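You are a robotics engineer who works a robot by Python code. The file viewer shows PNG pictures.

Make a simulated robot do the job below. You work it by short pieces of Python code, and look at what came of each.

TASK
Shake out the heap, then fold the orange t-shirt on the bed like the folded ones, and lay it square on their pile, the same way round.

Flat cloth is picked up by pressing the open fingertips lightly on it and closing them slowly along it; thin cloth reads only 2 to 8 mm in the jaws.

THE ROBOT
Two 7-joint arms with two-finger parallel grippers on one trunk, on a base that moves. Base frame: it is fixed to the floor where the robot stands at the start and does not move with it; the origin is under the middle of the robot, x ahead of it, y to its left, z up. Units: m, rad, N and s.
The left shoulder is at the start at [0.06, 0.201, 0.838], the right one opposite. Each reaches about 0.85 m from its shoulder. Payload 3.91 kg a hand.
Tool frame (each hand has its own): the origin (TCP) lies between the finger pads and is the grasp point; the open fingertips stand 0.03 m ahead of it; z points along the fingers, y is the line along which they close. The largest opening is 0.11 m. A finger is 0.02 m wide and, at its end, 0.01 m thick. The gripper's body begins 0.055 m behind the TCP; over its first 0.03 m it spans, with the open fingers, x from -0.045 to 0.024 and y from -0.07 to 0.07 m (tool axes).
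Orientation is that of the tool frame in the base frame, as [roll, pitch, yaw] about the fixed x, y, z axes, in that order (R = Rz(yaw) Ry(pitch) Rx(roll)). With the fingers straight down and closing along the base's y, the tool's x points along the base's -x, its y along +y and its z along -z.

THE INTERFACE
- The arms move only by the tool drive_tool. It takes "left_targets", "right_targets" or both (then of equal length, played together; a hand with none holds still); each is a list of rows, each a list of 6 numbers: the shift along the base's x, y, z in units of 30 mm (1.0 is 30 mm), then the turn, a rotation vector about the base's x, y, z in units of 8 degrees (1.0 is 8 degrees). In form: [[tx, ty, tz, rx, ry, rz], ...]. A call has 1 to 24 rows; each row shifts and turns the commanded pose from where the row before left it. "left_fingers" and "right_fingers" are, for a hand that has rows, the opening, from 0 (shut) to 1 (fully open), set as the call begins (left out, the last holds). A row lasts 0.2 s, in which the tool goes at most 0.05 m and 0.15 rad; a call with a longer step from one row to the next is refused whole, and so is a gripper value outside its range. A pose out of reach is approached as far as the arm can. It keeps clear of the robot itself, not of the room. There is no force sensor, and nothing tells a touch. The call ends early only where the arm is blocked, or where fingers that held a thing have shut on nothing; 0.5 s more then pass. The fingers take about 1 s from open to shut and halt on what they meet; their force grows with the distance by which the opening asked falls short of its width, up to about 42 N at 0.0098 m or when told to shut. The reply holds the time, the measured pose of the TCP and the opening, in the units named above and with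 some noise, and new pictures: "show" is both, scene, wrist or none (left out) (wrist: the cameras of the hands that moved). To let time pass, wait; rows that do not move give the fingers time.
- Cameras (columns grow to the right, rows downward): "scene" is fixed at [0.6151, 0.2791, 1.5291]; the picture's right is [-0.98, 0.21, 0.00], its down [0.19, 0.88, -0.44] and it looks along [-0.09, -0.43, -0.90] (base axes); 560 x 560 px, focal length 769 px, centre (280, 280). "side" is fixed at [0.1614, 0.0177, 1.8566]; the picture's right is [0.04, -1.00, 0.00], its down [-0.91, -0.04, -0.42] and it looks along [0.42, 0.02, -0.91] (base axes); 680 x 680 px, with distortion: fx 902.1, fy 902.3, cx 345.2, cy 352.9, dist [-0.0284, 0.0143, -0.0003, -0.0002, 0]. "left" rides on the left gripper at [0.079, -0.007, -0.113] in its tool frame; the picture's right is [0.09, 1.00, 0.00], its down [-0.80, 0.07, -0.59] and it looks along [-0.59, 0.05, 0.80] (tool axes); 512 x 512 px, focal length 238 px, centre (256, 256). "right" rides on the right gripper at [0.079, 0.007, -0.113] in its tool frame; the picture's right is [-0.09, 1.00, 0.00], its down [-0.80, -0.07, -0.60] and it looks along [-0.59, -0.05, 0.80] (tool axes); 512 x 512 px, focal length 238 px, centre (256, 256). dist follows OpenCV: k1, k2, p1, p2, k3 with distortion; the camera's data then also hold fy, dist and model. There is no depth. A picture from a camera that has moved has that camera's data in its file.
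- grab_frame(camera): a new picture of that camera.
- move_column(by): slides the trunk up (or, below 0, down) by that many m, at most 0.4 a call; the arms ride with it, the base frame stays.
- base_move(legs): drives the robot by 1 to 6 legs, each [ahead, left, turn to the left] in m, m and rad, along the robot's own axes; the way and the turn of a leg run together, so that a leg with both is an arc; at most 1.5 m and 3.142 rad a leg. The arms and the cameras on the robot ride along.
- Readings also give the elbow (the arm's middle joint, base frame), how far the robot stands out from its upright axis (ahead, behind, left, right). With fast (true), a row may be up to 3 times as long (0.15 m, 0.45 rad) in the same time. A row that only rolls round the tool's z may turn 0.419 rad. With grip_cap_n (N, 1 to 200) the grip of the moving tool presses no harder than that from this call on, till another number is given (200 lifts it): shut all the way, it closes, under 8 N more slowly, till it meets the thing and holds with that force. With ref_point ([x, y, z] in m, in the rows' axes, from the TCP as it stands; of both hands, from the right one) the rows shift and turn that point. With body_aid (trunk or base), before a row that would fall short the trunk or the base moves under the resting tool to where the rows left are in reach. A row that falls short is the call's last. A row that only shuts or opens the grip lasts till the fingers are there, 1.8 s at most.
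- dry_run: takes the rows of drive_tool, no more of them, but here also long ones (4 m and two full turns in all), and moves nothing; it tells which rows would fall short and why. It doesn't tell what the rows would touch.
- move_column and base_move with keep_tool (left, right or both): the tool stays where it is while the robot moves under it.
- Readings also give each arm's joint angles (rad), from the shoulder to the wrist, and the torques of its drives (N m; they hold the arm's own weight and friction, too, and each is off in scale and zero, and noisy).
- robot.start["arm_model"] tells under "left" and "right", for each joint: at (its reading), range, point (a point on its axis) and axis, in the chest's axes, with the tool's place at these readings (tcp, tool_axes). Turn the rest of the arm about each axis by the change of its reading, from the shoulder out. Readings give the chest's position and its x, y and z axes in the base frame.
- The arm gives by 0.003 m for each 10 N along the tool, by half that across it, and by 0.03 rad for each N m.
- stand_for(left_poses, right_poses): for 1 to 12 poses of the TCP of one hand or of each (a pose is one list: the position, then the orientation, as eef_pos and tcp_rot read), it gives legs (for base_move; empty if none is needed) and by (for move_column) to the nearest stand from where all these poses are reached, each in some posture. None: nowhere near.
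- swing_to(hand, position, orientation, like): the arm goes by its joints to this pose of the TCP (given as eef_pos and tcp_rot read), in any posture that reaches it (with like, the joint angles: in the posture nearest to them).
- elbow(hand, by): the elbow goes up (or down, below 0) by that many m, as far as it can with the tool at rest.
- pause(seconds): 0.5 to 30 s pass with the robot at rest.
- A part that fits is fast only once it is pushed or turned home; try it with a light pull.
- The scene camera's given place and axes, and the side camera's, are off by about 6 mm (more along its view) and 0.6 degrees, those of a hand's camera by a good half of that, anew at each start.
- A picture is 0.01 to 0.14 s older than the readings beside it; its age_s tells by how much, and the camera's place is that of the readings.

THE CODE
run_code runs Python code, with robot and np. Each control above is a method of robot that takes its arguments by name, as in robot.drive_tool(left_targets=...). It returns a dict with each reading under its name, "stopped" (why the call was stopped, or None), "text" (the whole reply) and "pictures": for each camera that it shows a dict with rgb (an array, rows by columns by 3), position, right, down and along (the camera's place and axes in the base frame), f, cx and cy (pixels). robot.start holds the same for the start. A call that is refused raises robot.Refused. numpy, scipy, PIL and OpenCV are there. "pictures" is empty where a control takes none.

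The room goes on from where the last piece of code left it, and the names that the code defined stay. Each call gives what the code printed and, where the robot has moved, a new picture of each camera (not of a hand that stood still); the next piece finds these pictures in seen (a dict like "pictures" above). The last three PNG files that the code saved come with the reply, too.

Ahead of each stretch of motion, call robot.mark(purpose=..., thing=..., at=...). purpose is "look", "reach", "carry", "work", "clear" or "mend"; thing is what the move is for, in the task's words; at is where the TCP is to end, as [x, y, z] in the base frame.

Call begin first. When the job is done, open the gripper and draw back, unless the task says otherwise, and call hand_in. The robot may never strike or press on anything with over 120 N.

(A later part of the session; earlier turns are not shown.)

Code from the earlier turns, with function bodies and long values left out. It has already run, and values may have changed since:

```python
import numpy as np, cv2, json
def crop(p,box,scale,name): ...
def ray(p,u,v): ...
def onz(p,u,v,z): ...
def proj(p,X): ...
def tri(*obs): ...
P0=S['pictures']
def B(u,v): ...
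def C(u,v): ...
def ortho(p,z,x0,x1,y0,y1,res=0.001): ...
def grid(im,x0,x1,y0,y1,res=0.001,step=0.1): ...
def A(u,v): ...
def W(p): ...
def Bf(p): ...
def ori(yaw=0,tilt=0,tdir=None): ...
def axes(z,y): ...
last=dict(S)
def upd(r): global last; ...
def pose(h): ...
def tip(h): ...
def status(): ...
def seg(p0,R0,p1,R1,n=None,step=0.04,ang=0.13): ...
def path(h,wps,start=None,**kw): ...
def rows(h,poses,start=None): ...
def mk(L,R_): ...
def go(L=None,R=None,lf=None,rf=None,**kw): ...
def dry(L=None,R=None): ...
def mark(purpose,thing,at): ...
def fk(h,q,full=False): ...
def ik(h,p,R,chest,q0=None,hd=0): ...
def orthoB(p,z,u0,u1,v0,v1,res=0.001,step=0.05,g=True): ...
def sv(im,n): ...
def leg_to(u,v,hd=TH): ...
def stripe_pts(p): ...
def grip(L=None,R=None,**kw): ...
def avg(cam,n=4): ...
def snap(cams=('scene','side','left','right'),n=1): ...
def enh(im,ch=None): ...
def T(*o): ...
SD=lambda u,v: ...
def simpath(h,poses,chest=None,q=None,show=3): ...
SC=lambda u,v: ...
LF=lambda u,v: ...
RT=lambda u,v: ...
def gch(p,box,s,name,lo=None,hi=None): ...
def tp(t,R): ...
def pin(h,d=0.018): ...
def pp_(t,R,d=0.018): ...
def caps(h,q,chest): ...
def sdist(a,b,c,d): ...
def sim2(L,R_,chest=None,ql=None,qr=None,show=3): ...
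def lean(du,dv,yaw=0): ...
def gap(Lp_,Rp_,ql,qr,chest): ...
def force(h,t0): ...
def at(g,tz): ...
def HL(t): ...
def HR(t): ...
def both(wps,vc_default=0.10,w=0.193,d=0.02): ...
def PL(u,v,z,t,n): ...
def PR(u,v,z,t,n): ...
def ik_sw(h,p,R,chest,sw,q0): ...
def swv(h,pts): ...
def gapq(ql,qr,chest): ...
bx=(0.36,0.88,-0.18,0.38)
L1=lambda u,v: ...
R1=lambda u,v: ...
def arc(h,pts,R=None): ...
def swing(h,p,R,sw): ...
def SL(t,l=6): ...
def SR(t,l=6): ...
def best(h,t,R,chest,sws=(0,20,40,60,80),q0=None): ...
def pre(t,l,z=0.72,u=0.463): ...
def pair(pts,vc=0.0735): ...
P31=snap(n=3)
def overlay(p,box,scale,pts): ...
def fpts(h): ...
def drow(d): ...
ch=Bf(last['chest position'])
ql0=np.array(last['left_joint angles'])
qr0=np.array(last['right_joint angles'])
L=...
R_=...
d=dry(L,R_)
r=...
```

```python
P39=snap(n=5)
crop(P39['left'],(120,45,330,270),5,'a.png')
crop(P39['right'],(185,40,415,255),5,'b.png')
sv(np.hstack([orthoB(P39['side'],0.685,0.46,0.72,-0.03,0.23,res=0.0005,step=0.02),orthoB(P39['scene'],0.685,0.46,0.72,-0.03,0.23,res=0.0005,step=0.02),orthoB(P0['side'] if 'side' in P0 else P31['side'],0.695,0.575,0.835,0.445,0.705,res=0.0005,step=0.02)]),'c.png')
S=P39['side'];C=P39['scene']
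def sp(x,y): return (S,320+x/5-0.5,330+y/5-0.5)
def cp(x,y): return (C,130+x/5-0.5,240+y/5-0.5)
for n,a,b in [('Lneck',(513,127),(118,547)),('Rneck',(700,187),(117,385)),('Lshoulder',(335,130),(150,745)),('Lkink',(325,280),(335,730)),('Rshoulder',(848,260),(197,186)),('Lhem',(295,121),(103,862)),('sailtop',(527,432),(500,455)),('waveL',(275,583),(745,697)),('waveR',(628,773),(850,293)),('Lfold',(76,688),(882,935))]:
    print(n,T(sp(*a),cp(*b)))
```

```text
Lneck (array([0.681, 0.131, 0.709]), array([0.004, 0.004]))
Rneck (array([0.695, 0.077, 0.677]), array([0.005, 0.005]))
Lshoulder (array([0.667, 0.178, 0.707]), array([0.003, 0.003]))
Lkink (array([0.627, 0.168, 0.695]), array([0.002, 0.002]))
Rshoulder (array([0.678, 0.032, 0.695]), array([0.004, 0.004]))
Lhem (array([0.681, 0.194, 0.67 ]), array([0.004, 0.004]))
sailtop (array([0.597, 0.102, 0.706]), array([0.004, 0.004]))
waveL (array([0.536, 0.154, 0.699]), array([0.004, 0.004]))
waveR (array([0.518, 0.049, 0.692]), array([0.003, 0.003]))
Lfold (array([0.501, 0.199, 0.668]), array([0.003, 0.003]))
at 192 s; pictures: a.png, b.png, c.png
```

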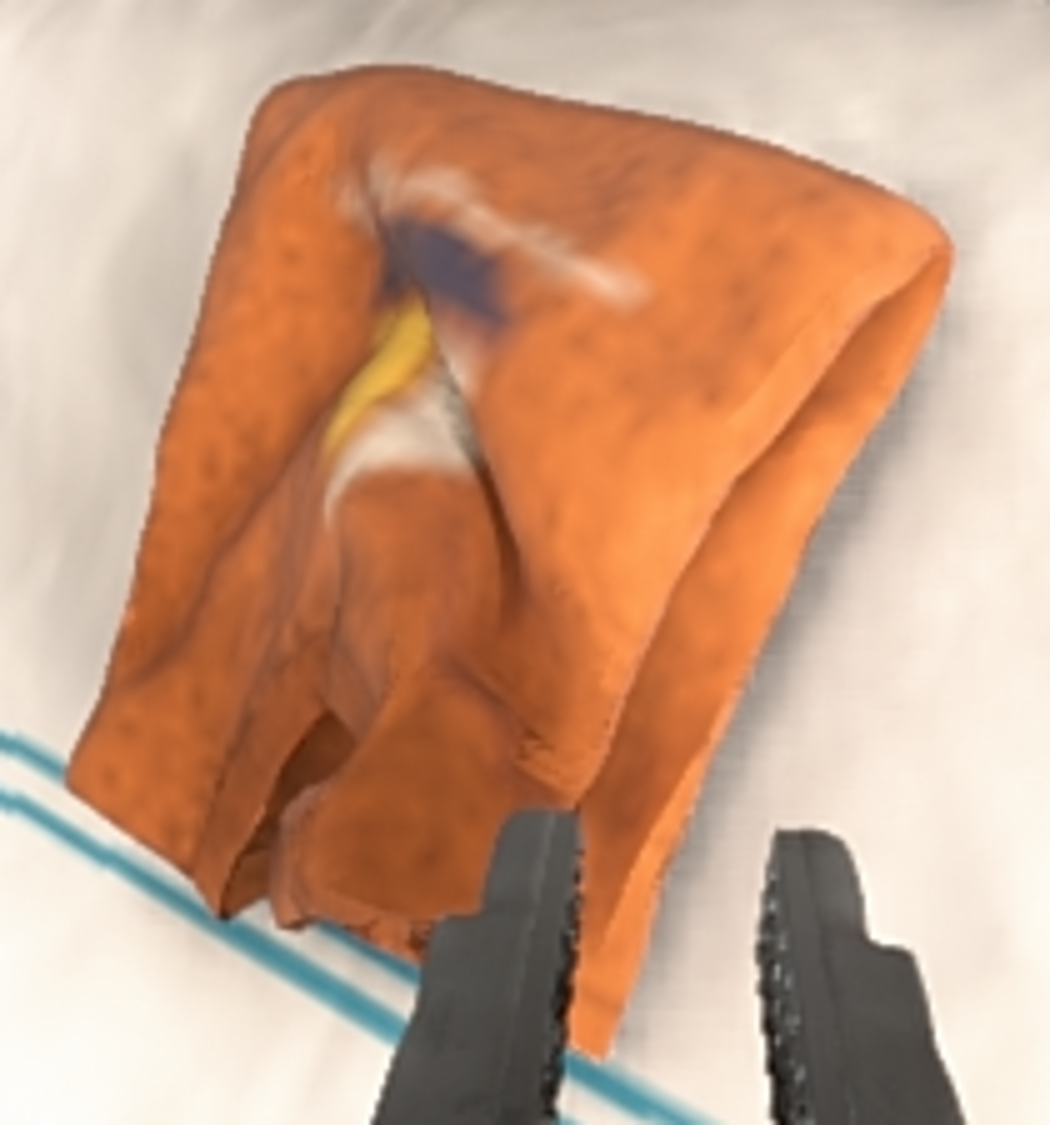

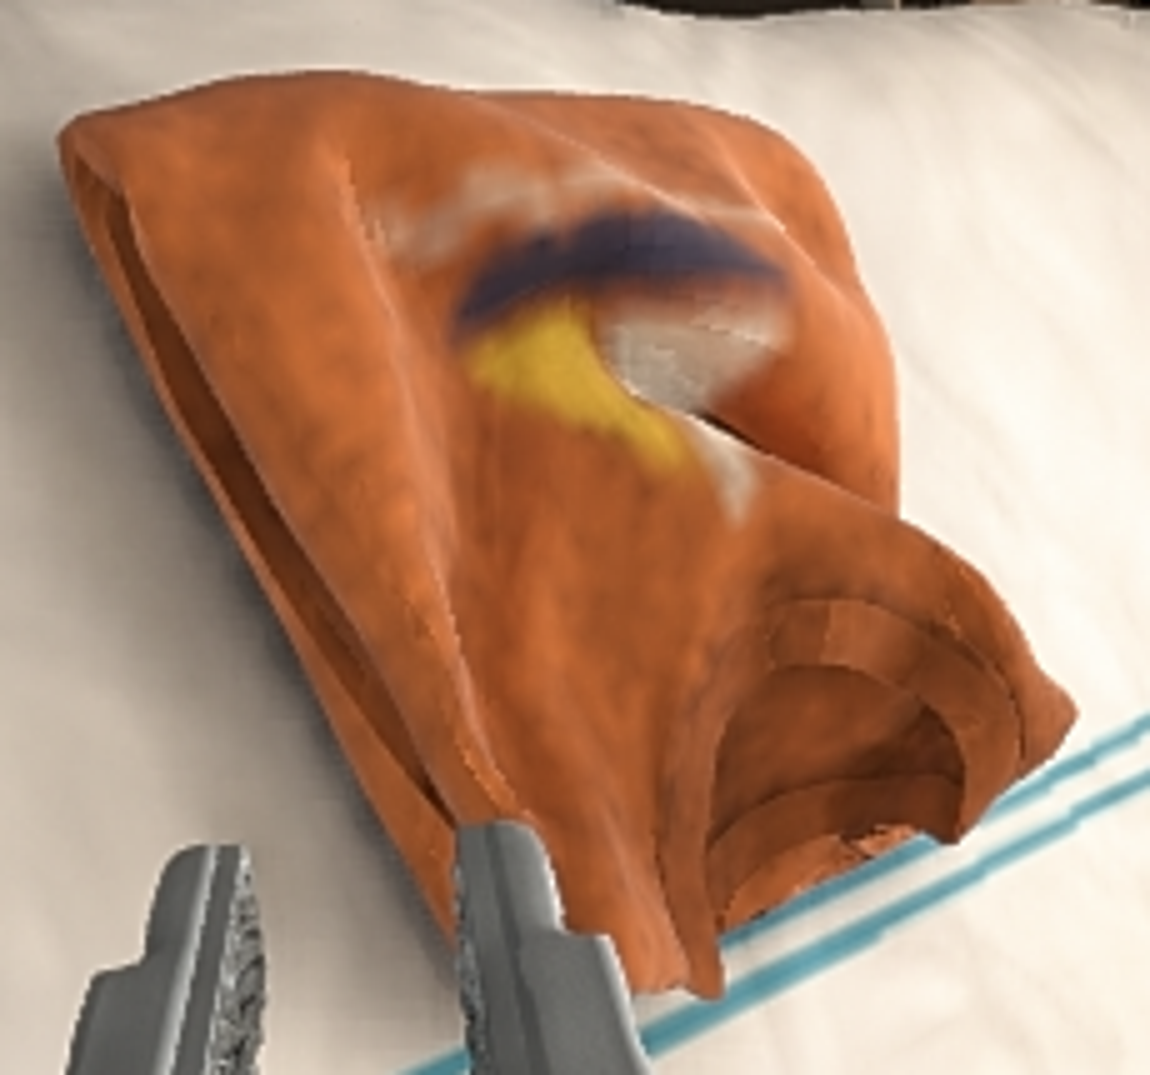

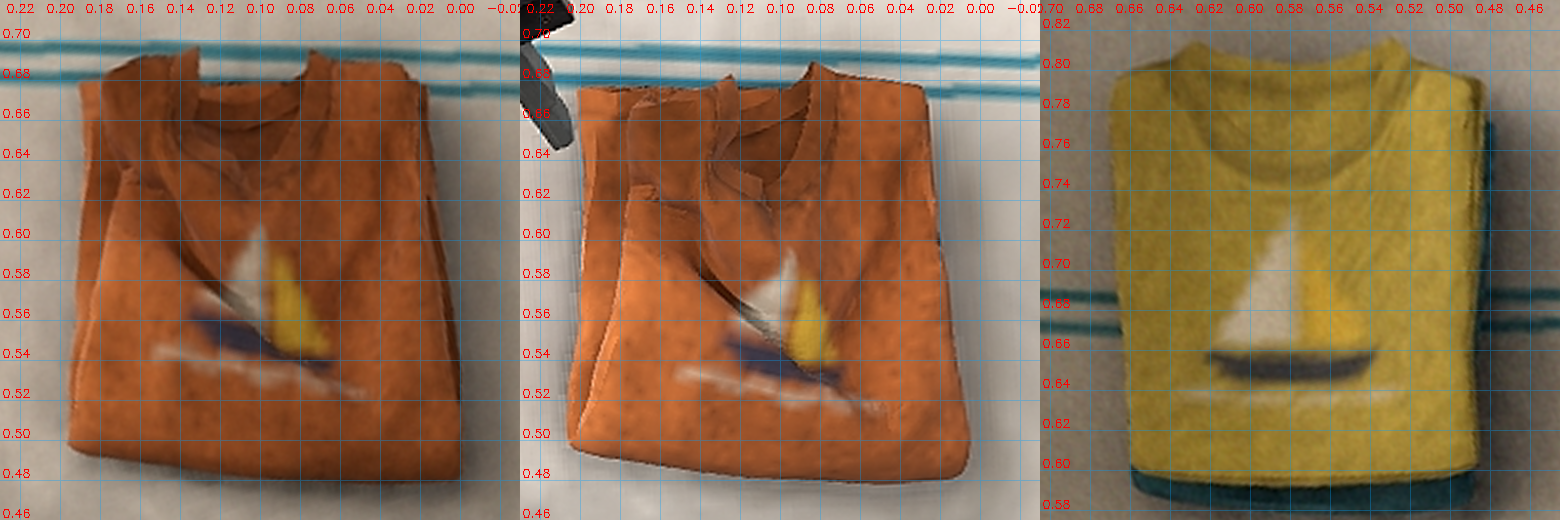

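```python
ch=Bf(last['chest position'])
def two(pts):
    """pts: (uL,vL,uR,vR,z,tilt,lean,n)"""
    return (path('left',[(tp([p[0],p[1],p[4]],SL(p[5],p[6])),SL(p[5],p[6]),p[7]) for p in pts]),
            path('right',[(tp([p[2],p[3],p[4]],SR(p[5],p[6])),SR(p[5],p[6]),p[7]) for p in pts]))
L,R_=two([(0.648,0.175,0.65,0.033,0.745,5,12,5),(0.648,0.172,0.65,0.033,0.675,5,12,2),(0.648,0.172,0.65,0.043,0.662,5,12,1),(0.57,0.18,0.57,0.035,0.88,0,16,4),(0.63,0.26,0.63,0.115,0.87,10,16,3),(0.72,0.26,0.72,0.115,0.79,20,16,3),(0.775,0.26,0.775,0.115,0.71,24,16,3),(0.775,0.29,0.775,0.085,0.78,30,16,2)])
d=dry(L,R_); sim2(L,R_,show=2)
sv(P0['side']['rgb'],'a.png')
```

```text
every row is in reach
1 L [ 0.5  1.3  1.1  1.   2.2 -1.5 -2.6] 0.0 R [-0.2  1.1 -0.6  1.   0.6  1.4 -0.2] 0.0 gap 0.174 body body low 0.786 body
3 L [ 0.4  1.2  1.1  1.3  2.  -1.3 -2.4] 0.0 R [-0.5  1.1 -0.6  1.3  0.6  1.  -0.2] 0.0 gap 0.072 body body low 0.803 body
5 L [ 0.4  1.2  1.   1.4  1.9 -1.1 -2.3] 0.0 R [-0.5  1.1 -0.6  1.4  0.6  0.8 -0.2] 0.0 gap 0.020 body body low 0.774 body
6 L [ 0.4  1.3  0.9  1.4  1.8 -1.1 -2.3] 0.0 R [-0.5  1.2 -0.6  1.4  0.6  0.7 -0.3] 0.0 gap 0.019 body body low 0.739 body
7 L [ 0.4  1.3  0.9  1.4  1.8 -1.1 -2.3] 0.0 R [-0.5  1.2 -0.6  1.4  0.6  0.7 -0.2] 0.0 gap 0.009 body body low 0.726 body
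8 L [ 0.4  1.2  1.   1.5  1.9 -1.1 -2.3] 0.0 R [-0.6  1.1 -0.6  1.4  0.6  0.8 -0.2] 0.0 gap 0.017 body body low 0.779 body
9 L [ 0.5  1.1  1.1  1.5  2.  -1.2 -2.3] 0.0 R [-0.6  0.9 -0.7  1.5  0.5  0.9 -0.2] 0.0 gap 0.025 body body low 0.832 body
11 L [ 0.5  0.9  1.3  1.5  2.2 -1.4 -2.3] 0.0 R [-0.8  0.7 -0.8  1.5  0.4  1.1 -0.1] 0.0 gap 0.042 body body low 0.887 up
13 L [ 0.6  0.9  1.3  1.5  2.1 -1.3 -2.4] 0.0 R [-0.8  0.8 -0.7  1.4  0.5  1.  -0. ] 0.0 gap 0.042 body body low 0.887 up
15 L [ 0.6  1.   1.2  1.4  2.  -1.2 -2.5] 0.0 R [-0.8  0.9 -0.7  1.3  0.5  0.9 -0. ] 0.0 gap 0.042 body body low 0.887 up
17 L [ 0.6  1.1  1.1  1.3  1.9 -1.1 -2.6] 0.0 R [-0.6  1.1 -0.6  1.2  0.6  0.7 -0.1] 0.0 gap 0.042 body body low 0.846 body
19 L [ 0.6  1.3  1.1  1.2  1.8 -1.  -2.6] 0.0 R [-0.5  1.2 -0.6  1.1  0.6  0.6 -0.2] 0.0 gap 0.042 body body low 0.791 body
21 L [ 0.6  1.3  1.1  1.2  1.8 -0.9 -2.7] 0.0 R [-0.5  1.2 -0.5  1.1  0.6  0.5 -0.2] 0.0 gap 0.072 body body low 0.797 body
22 L [ 0.6  1.2  1.1  1.2  1.8 -0.9 -2.7] 0.0 R [-0.5  1.1 -0.5  1.2  0.6  0.5 -0.3] 0.0 gap 0.102 body body low 0.830 body
at 192 s; pictures: scene, side, a.png
```

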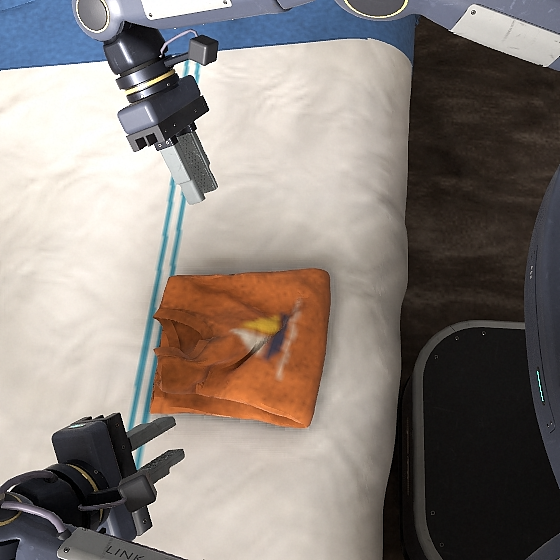

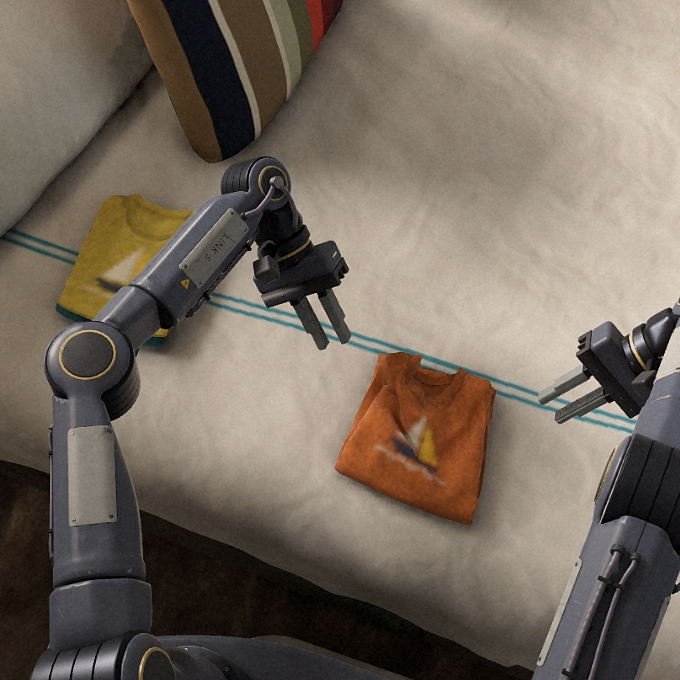

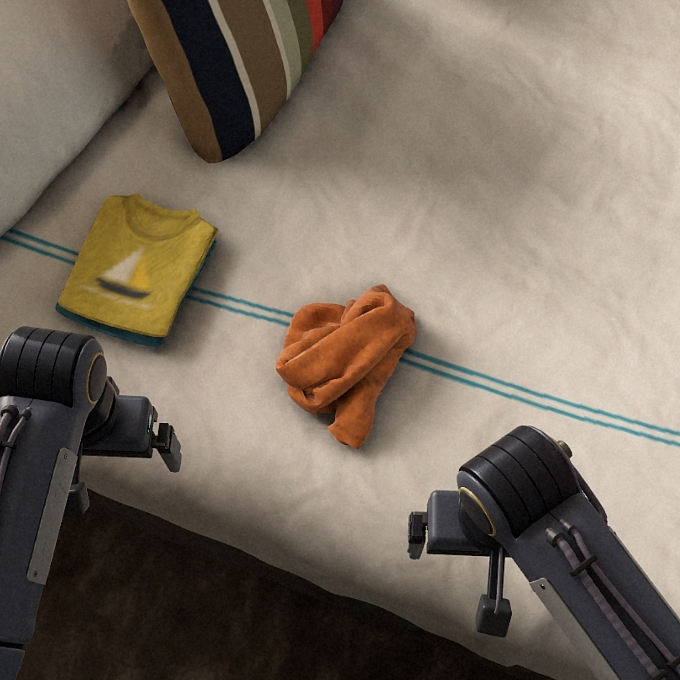

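```python
qr0=np.array(last['right_joint angles'])
Rr=SR(5,12)
for sw in (25,45):
    q,e=ik_sw('right',tp([0.65,0.02,0.755],Rr),Rr,ch,sw,qr0); print(sw,q.round(2),e)
    for s in np.linspace(0,1,6):
        qq=qr0+(q-qr0)*s; p,R_,pts=fk('right',qq,True); p=p+ch
        print('  tip',(p+0.03*R_[:,2]).round(3),'cam',(p+R_@[0.079,0,-0.113]).round(3),'elb',(pts[3]+ch).round(2))
```

```text
25 [-0.09  0.9   0.11  1.38 -0.33  0.83  0.36] 4.7173794989124255e-06
  tip [ 0.638 -0.05   0.758] cam [ 0.631 -0.134  0.898] elb [ 0.46 -0.13  1.05]
  tip [ 0.635 -0.05   0.741] cam [ 0.62  -0.113  0.891] elb [ 0.45 -0.14  1.07]
  tip [ 0.633 -0.047  0.73 ] cam [ 0.606 -0.09   0.885] elb [ 0.44 -0.14  1.09]
  tip [ 0.635 -0.036  0.727] cam [ 0.591 -0.065  0.881] elb [ 0.43 -0.14  1.11]
  tip [ 0.642 -0.015  0.735] cam [ 0.576 -0.039  0.882] elb [ 0.41 -0.15  1.13]
  tip [0.65  0.02  0.755] cam [ 0.559 -0.01   0.887] elb [ 0.4  -0.15  1.15]
45 [ 0.16  0.97  0.54  1.38 -0.75  0.95  0.61] 5.896205338142654e-06
  tip [ 0.638 -0.05   0.758] cam [ 0.631 -0.134  0.898] elb [ 0.46 -0.13  1.05]
  tip [ 0.621 -0.057  0.729] cam [ 0.616 -0.118  0.881] elb [ 0.45 -0.15  1.06]
  tip [ 0.609 -0.055  0.711] cam [ 0.6   -0.096  0.869] elb [ 0.44 -0.17  1.07]
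  tip [ 0.61  -0.045  0.706] cam [ 0.584 -0.07   0.866] elb [ 0.43 -0.18  1.09]
  tip [ 0.626 -0.021  0.719] cam [ 0.57  -0.042  0.871] elb [ 0.42 -0.2   1.1 ]
  tip [0.65  0.02  0.755] cam [ 0.559 -0.01   0.887] elb [ 0.41 -0.21  1.11]
at 192 s; pictures: none, as the robot has not moved
```

```python
RL=SL(5,12); RR=SR(5,12)
mark('reach','shoulders of the folded orange t-shirt',tp([0.65,0.105,0.674],RL))
r=swing('right',tp([0.65,0.022,0.76],RR),RR,40); print(r['stopped'])
L=path('left',[(tp([0.647,0.178,0.75],RL),RL,5),(tp([0.647,0.174,0.727],RL),RL,1)])
R_=path('right',[(tp([0.651,0.033,0.745],RR),RR,5),(tp([0.651,0.0345,0.727],RR),RR,1)])
r=go(L,R_,lf=0.6,rf=0.51); status()
tl0=np.array(last['left_joint torques']); tr0=np.array(last['right_joint torques'])
P40=snap(n=3)
crop(P40['side'],(300,310,540,550),4,'a.png')
sv(np.hstack([P40['right']['rgb'][30:300,100:440],P40['left']['rgb'][30:300,60:400]])[::-1,::-1].repeat(2,0).repeat(2,1),'c.png')
```

```text
like [ 0.09  0.94  0.44  1.38 -0.65  0.92  0.56] 0.0 tip z on way [0.758, 0.729, 0.715, 0.722, 0.76]
None
Traceback (most recent call last):
  File "code94", line 6, in <module>
    r=go(L,R_,lf=0.6,rf=0.51); status()
  File "code5", line 59, in go
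    r=upd(robot.drive_tool(**b,**kw))
          ~~~~~~~~~~~~~~~~^^^^^^^^^^
Refused: row 1 steps farther than a row can; nothing moved
at 195 s; pictures: scene, right, side
```

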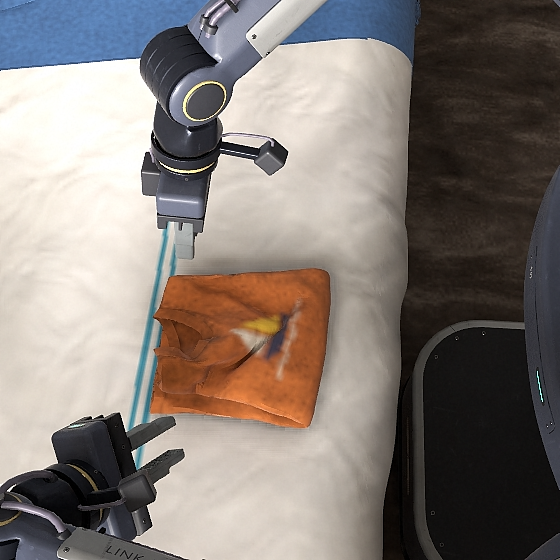

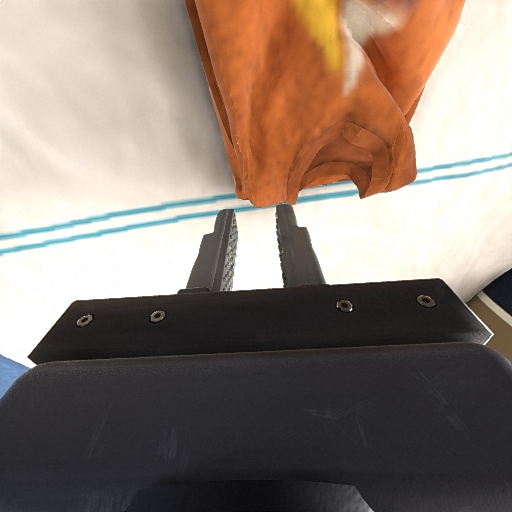

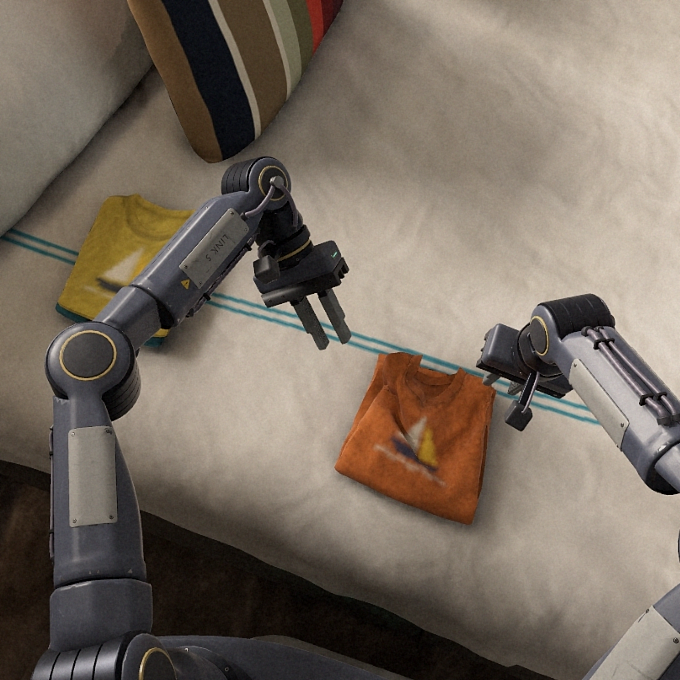

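```python
L=path('left',[(tp([0.647,0.178,0.75],RL),RL,6),(tp([0.647,0.174,0.727],RL),RL,1)])
R_=path('right',[(tp([0.651,0.033,0.745],RR),RR,6),(tp([0.651,0.0345,0.727],RR),RR,1)])
r=go(L,R_,lf=0.6,rf=0.51); status()
tl0=np.array(last['left_joint torques']); tr0=np.array(last['right_joint torques'])
P40=snap(n=3)
crop(P40['side'],(300,310,540,550),4,'a.png')
sv(np.hstack([P40['right']['rgb'][0:300,100:440],P40['left']['rgb'][0:300,60:400]])[::-1,::-1].repeat(2,0).repeat(2,1),'c.png')
```

```text
left tcp [0.6449 0.1804 0.7565] tip [0.6474 0.1741 0.7273] z [ 0.08 -0.21 -0.97] y [ 0.02  0.98 -0.21] open 0.0658 q [0.384, 1.203, 0.993, 1.396, 1.913, -1.155, -2.32] elb [0.42 0.45 1.02]
right tcp [0.6478 0.0275 0.7556] tip [0.6504 0.0339 0.7264] z [ 0.09  0.21 -0.97] y [-0.02  0.98  0.21] open 0.0563 q [0.091, 0.993, 0.429, 1.386, -0.691, 0.857, 0.597] elb [ 0.42 -0.19  1.11]
t 197.1 stopped None base [0.0784 0.0977] 0.007285558714555551 chest z 0.9451
at 197 s; pictures: scene, right, left, side, a.png, c.png
```

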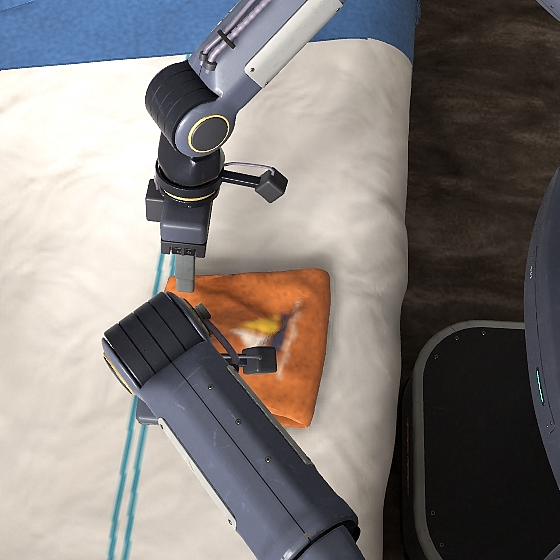

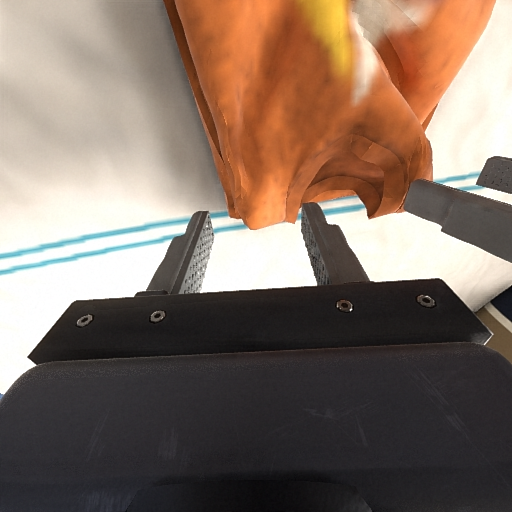

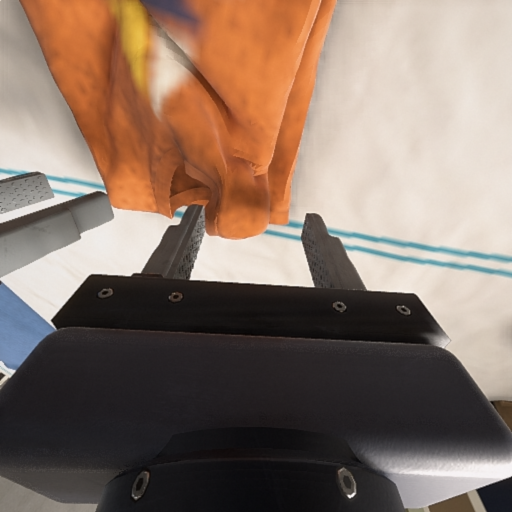

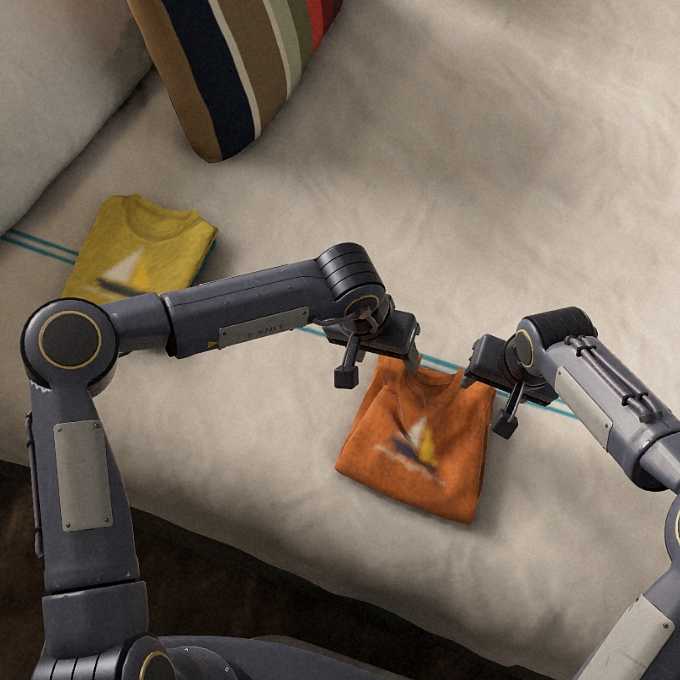

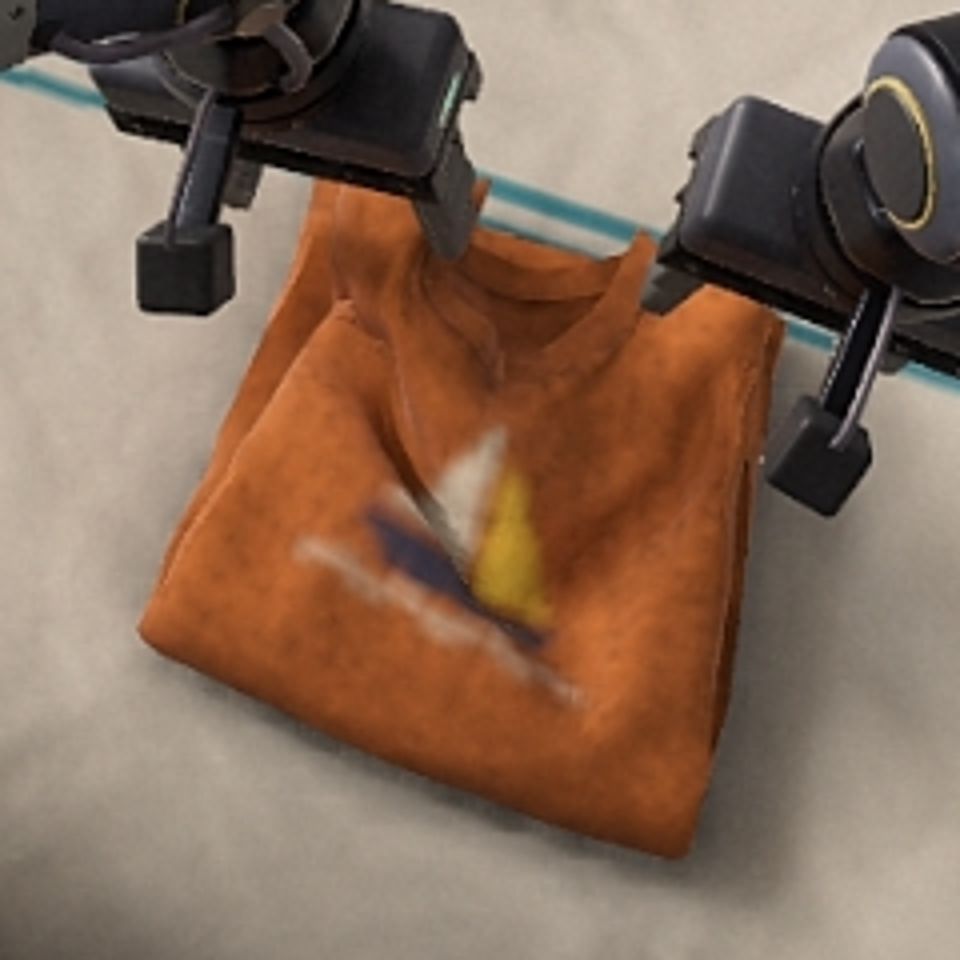

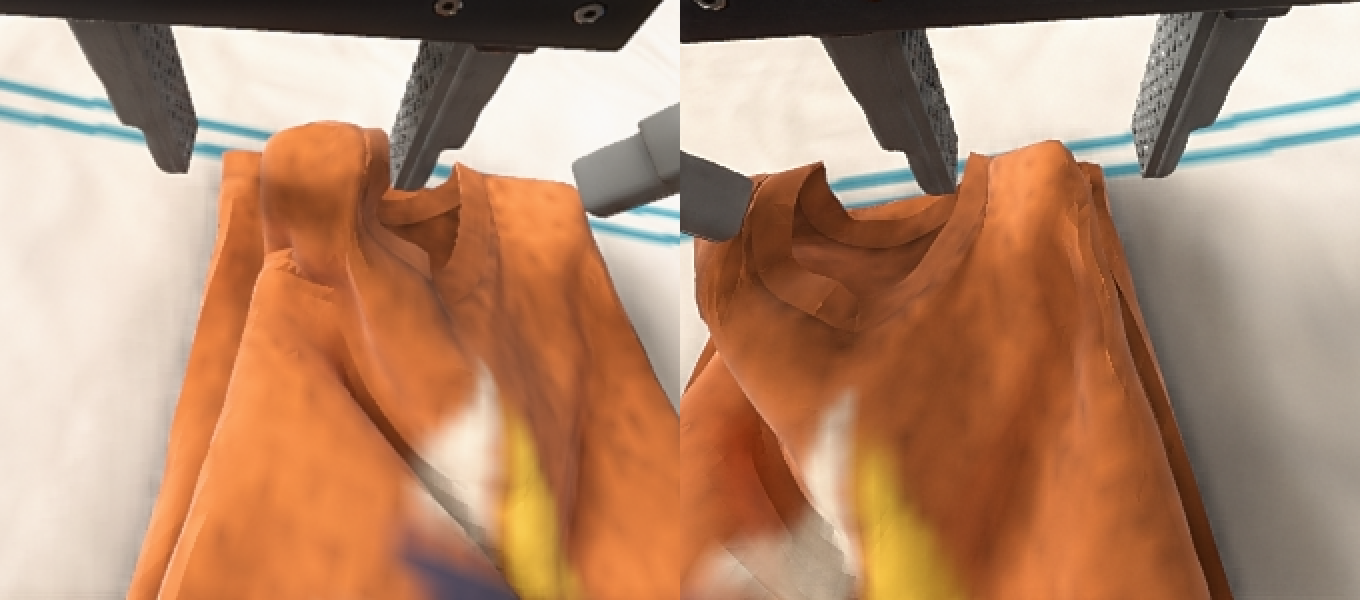

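```python
mark('work','orange t-shirt: smooth the shoulders outward',tp([0.65,0.203,0.675],RL))
L=path('left',[(tp([0.647,0.176,0.705],RL),RL,2),(tp([0.648,0.185,0.683],RL),RL,2),(tp([0.649,0.195,0.676],RL),RL,2),(tp([0.65,0.203,0.675],RL),RL,2)])
R_=path('right',[(tp([0.651,0.0345,0.697],RR),RR,2),(tp([0.651,0.033,0.677],RR),RR,2),(tp([0.651,0.026,0.673],RR),RR,2),(tp([0.651,0.02,0.673],RR),RR,2)])
r=go(L,R_); status(); print(force('left',tl0),force('right',tr0))
P41=snap(n=3)
crop(P41['side'],(300,310,540,550),4,'a.png')
sv(np.hstack([P41['right']['rgb'][0:300,100:440],P41['left']['rgb'][0:300,60:400]])[::-1,::-1].repeat(2,0).repeat(2,1),'c.png')
```

```text
left tcp [0.6481 0.2094 0.7044] tip [0.6506 0.203  0.6752] z [ 0.08 -0.21 -0.97] y [ 0.02  0.98 -0.21] open 0.0661 q [0.457, 1.265, 0.941, 1.391, 1.862, -1.079, -2.377] elb [0.42 0.47 0.99]
right tcp [0.6487 0.0138 0.7026] tip [0.6512 0.0199 0.6733] z [ 0.09  0.2  -0.98] y [-0.02  0.98  0.2 ] open 0.0563 q [0.119, 1.077, 0.375, 1.382, -0.723, 0.764, 0.578] elb [ 0.43 -0.19  1.08]
t 199.1 stopped None base [0.0784 0.0977] 0.007285558714555551 chest z 0.9451
[ 2.7 -1.8 -1.6] [ 2.8  1.4 -2.3]
at 199 s; pictures: scene, right, left, side, a.png, c.png
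```

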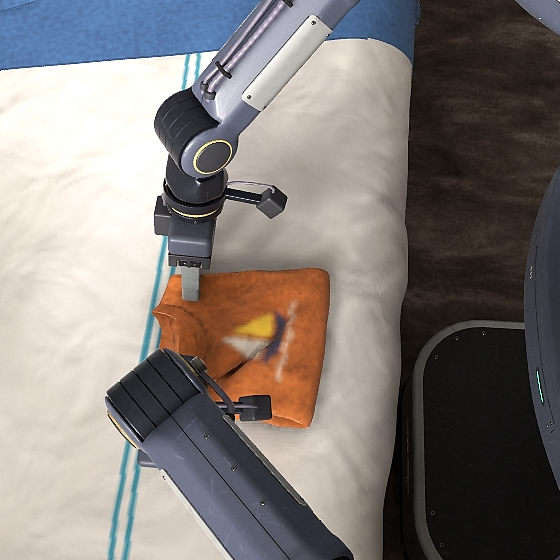

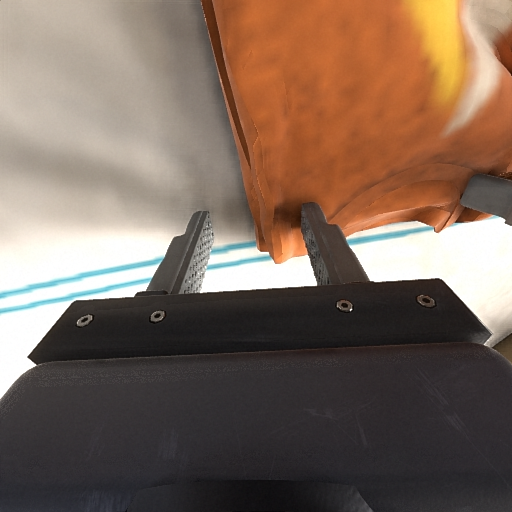

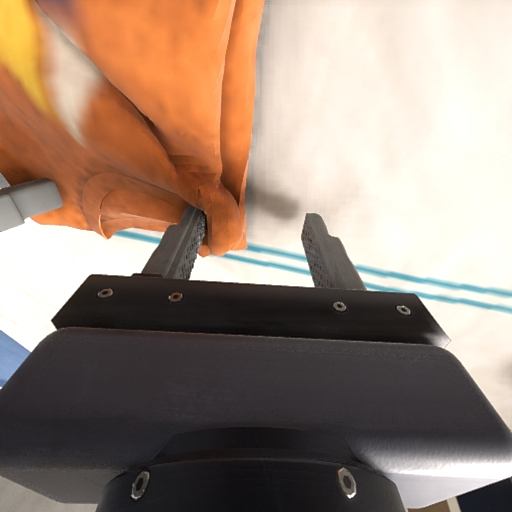

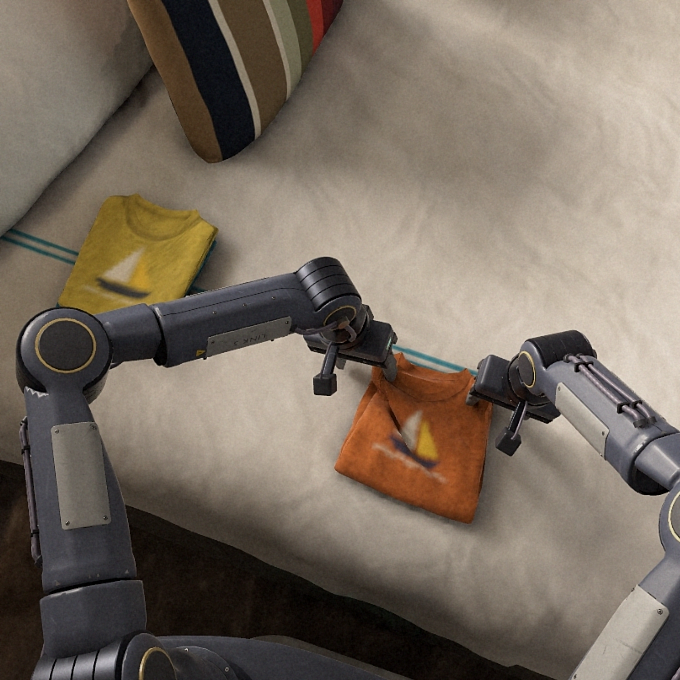

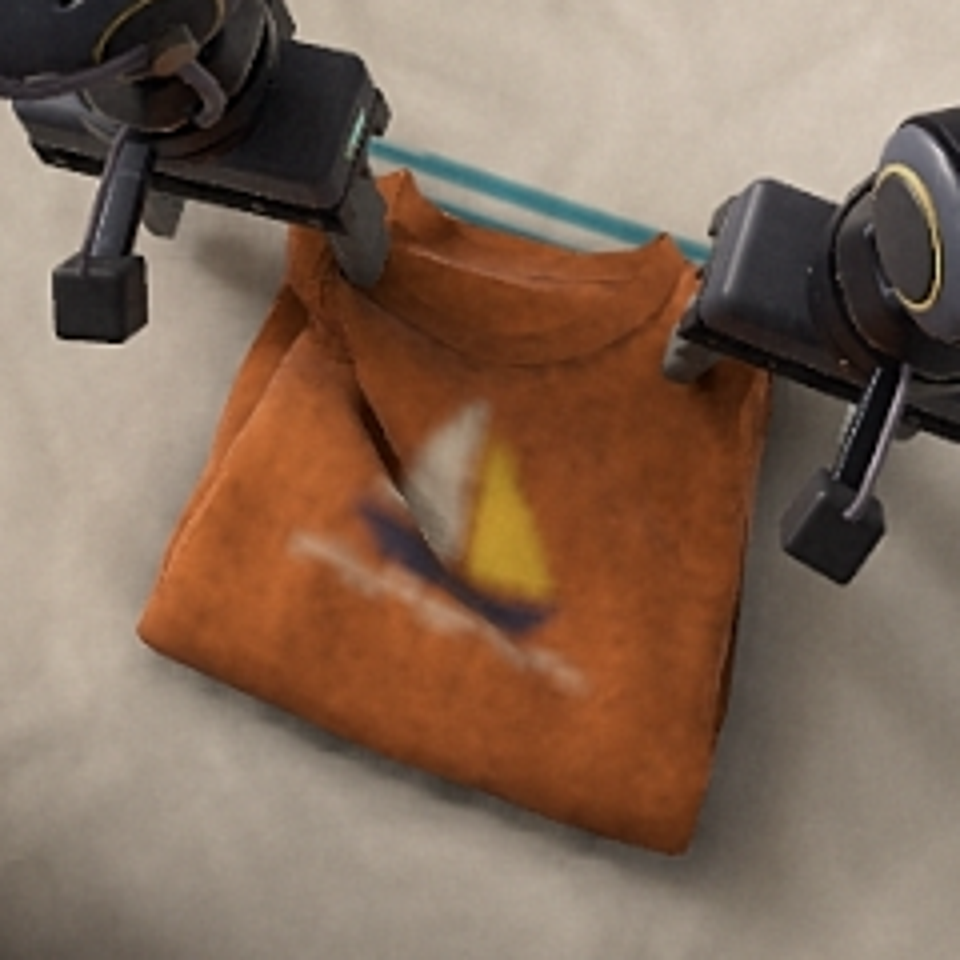

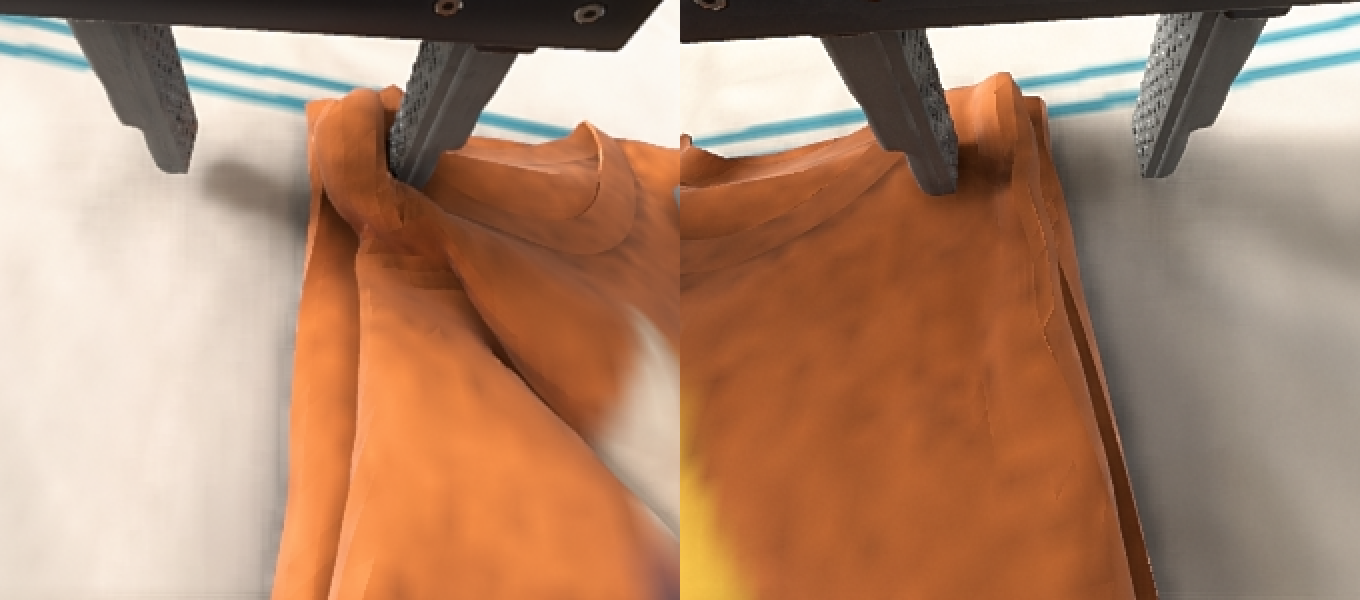

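```python
mark('reach','right edge of the folded orange t-shirt',tp([0.651,0.0405,0.664],RR))
def dstep(h,d,op=None,n=2):
    a={h+'_targets':[drow(d)]+[[0.]*6]*(n-1)}
    if op is not None: a[h+'_fingers']=op
    r=upd(robot.drive_tool(**a)); print(h,op,r['stopped'],r[h+'_opening'],tip(h).round(4),force(h,tl0 if h=='left' else tr0)); return r
r=dstep('right',[0,0.0078,-0.0065],0.365)
if force('right',tr0)[2]<1.0: r=dstep('right',[0,0,-0.002],n=1)
r=dstep('right',[0,0.0055,-0.001],0.245)
r=dstep('right',[0,0.0045,-0.001],0.145)
r=dstep('right',[0,0.003,-0.0005],0.0)
P42=snap(n=3)
crop(P42['side'],(300,310,540,550),4,'a.png')
sv(np.hstack([P42['right']['rgb'][0:300,100:440],P42['left']['rgb'][0:300,60:400]])[::-1,::-1].repeat(2,0).repeat(2,1),'c.png')
```

```text
right 0.365 None 0.0406 [0.6511 0.0265 0.6683] [ 2.2 -2.9  5.2]
right 0.245 None 0.0269 [0.6513 0.0331 0.6673] [ 2.1 -1.   4.3]
right 0.145 None 0.0154 [0.651  0.0387 0.6673] [ 0.7 -1.1  7.5]
right 0.0 None 0.0088 [0.6509 0.042  0.6682] [-0.6 -2.4 11. ]
at 203 s; pictures: scene, right, side, a.png, c.png
```

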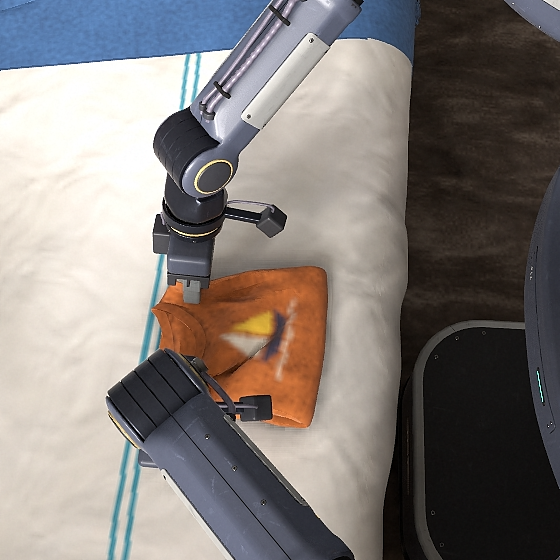

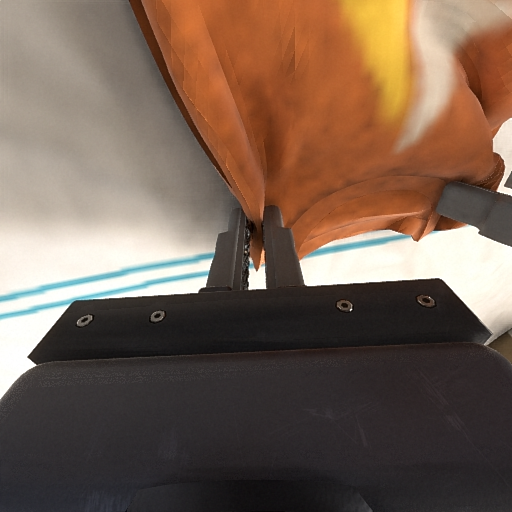

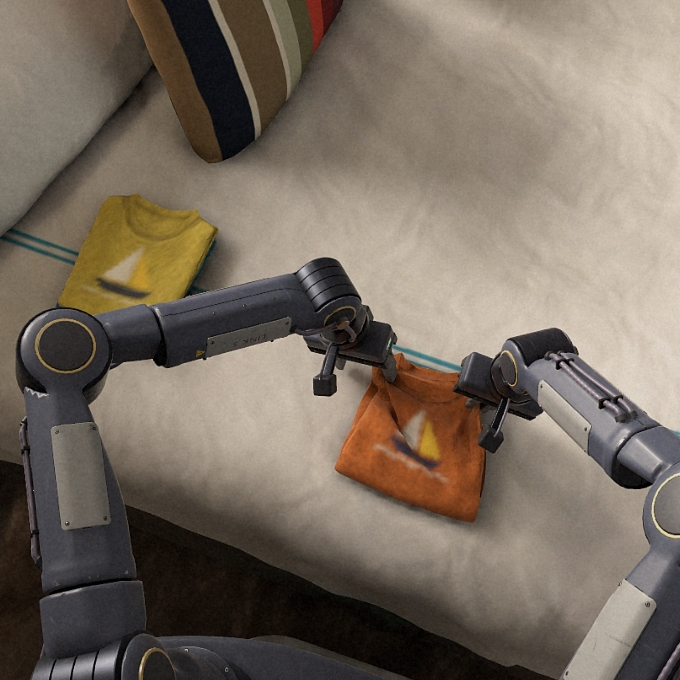

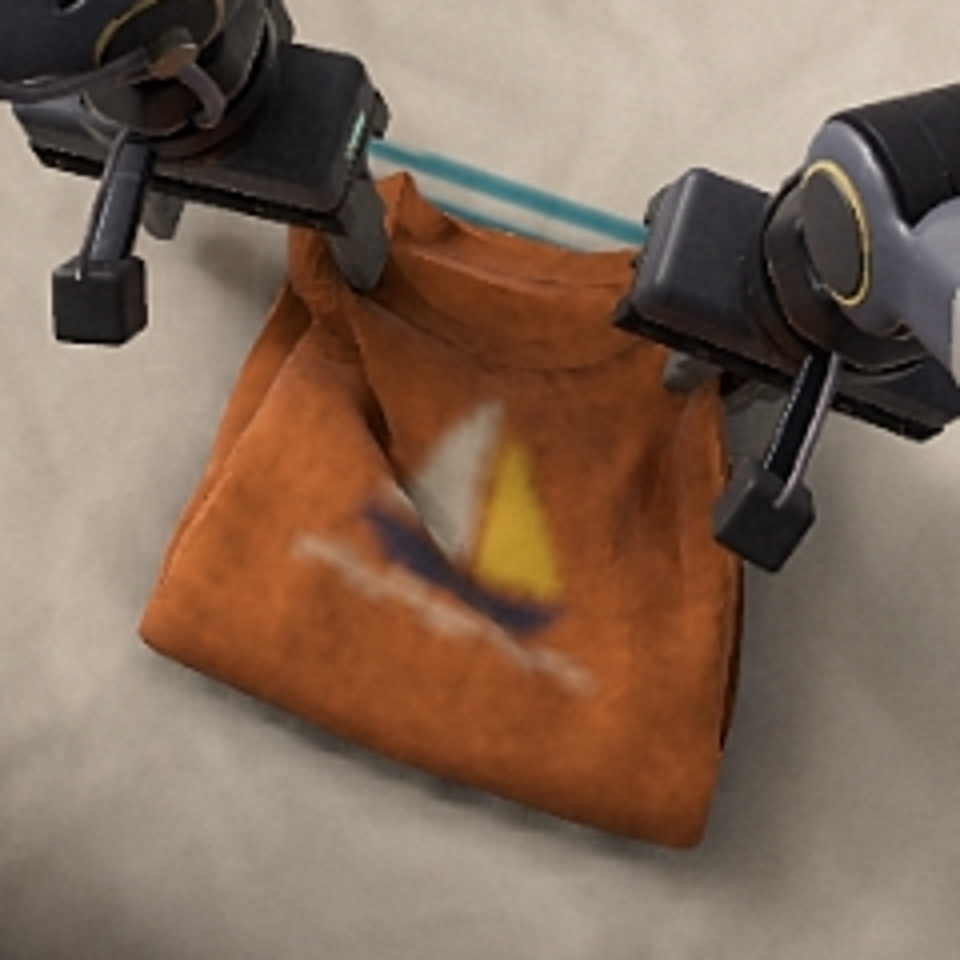

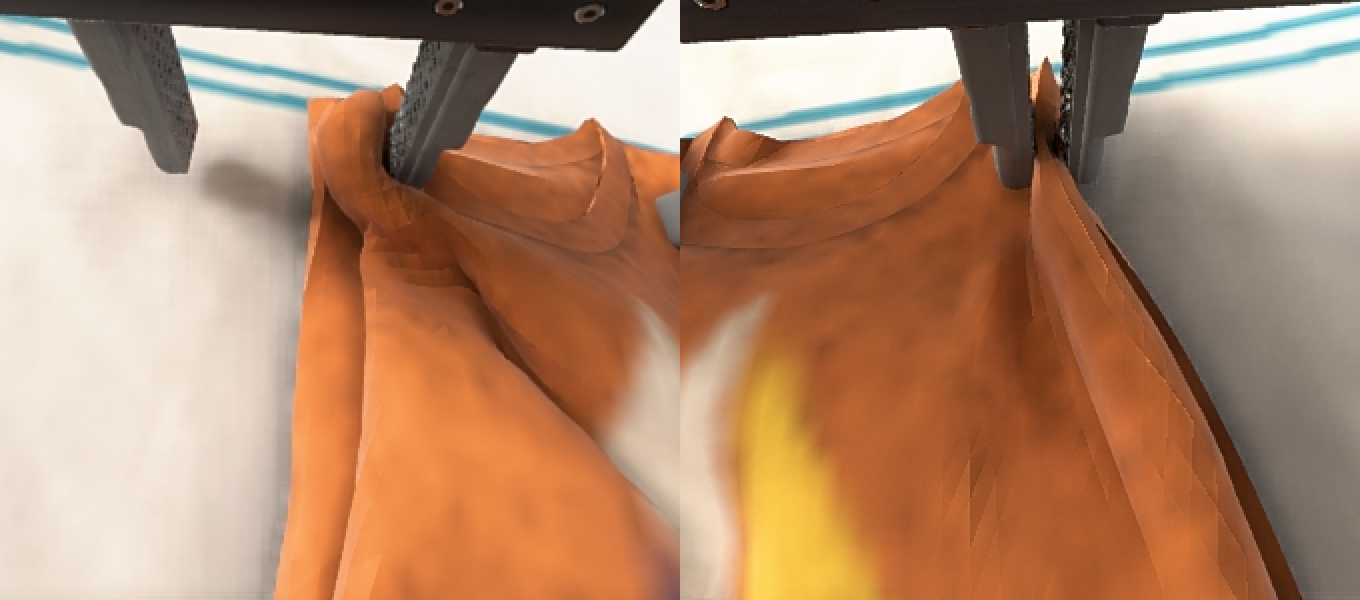

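```python
mark('work','orange t-shirt: smooth the crease',tp([0.60,0.218,0.673],RL))
L=path('left',[(tp([0.646,0.199,0.70],RL),RL,1),(tp([0.625,0.196,0.71],RL),RL,1),(tp([0.606,0.195,0.696],RL),RL,1),(tp([0.605,0.198,0.676],RL),RL,2),(tp([0.602,0.208,0.673],RL),RL,2),(tp([0.598,0.219,0.673],RL),RL,2),(tp([0.602,0.22,0.70],RL),RL,2),(tp([0.635,0.21,0.72],RL),RL,1)])
r=go(L,None); status()
P43=snap(n=3)
crop(P43['side'],(300,310,540,550),4,'a.png')
sv(np.hstack([P43['right']['rgb'][0:300,172:512],P43['left']['rgb'][0:300,0:340]])[::-1,::-1].repeat(2,0).repeat(2,1),'c.png')
```

```text
left tcp [0.6322 0.2159 0.7495] tip [0.6347 0.2098 0.7202] z [ 0.08 -0.2  -0.98] y [ 0.02  0.98 -0.2 ] open 0.0658 q [0.471, 1.159, 0.981, 1.47, 1.923, -1.129, -2.356] elb [0.41 0.48 1.02]
right tcp [0.6486 0.0355 0.6973] tip [0.6512 0.0419 0.6681] z [ 0.09  0.21 -0.97] y [-0.02  0.98  0.21] open 0.0088 q [0.08, 1.108, 0.367, 1.365, -0.723, 0.747, 0.606] elb [ 0.44 -0.18  1.08]
t 205.5 stopped None base [0.0784 0.0977] 0.007285558714555551 chest z 0.9452
at 206 s; pictures: scene, left, side, a.png, c.png
```

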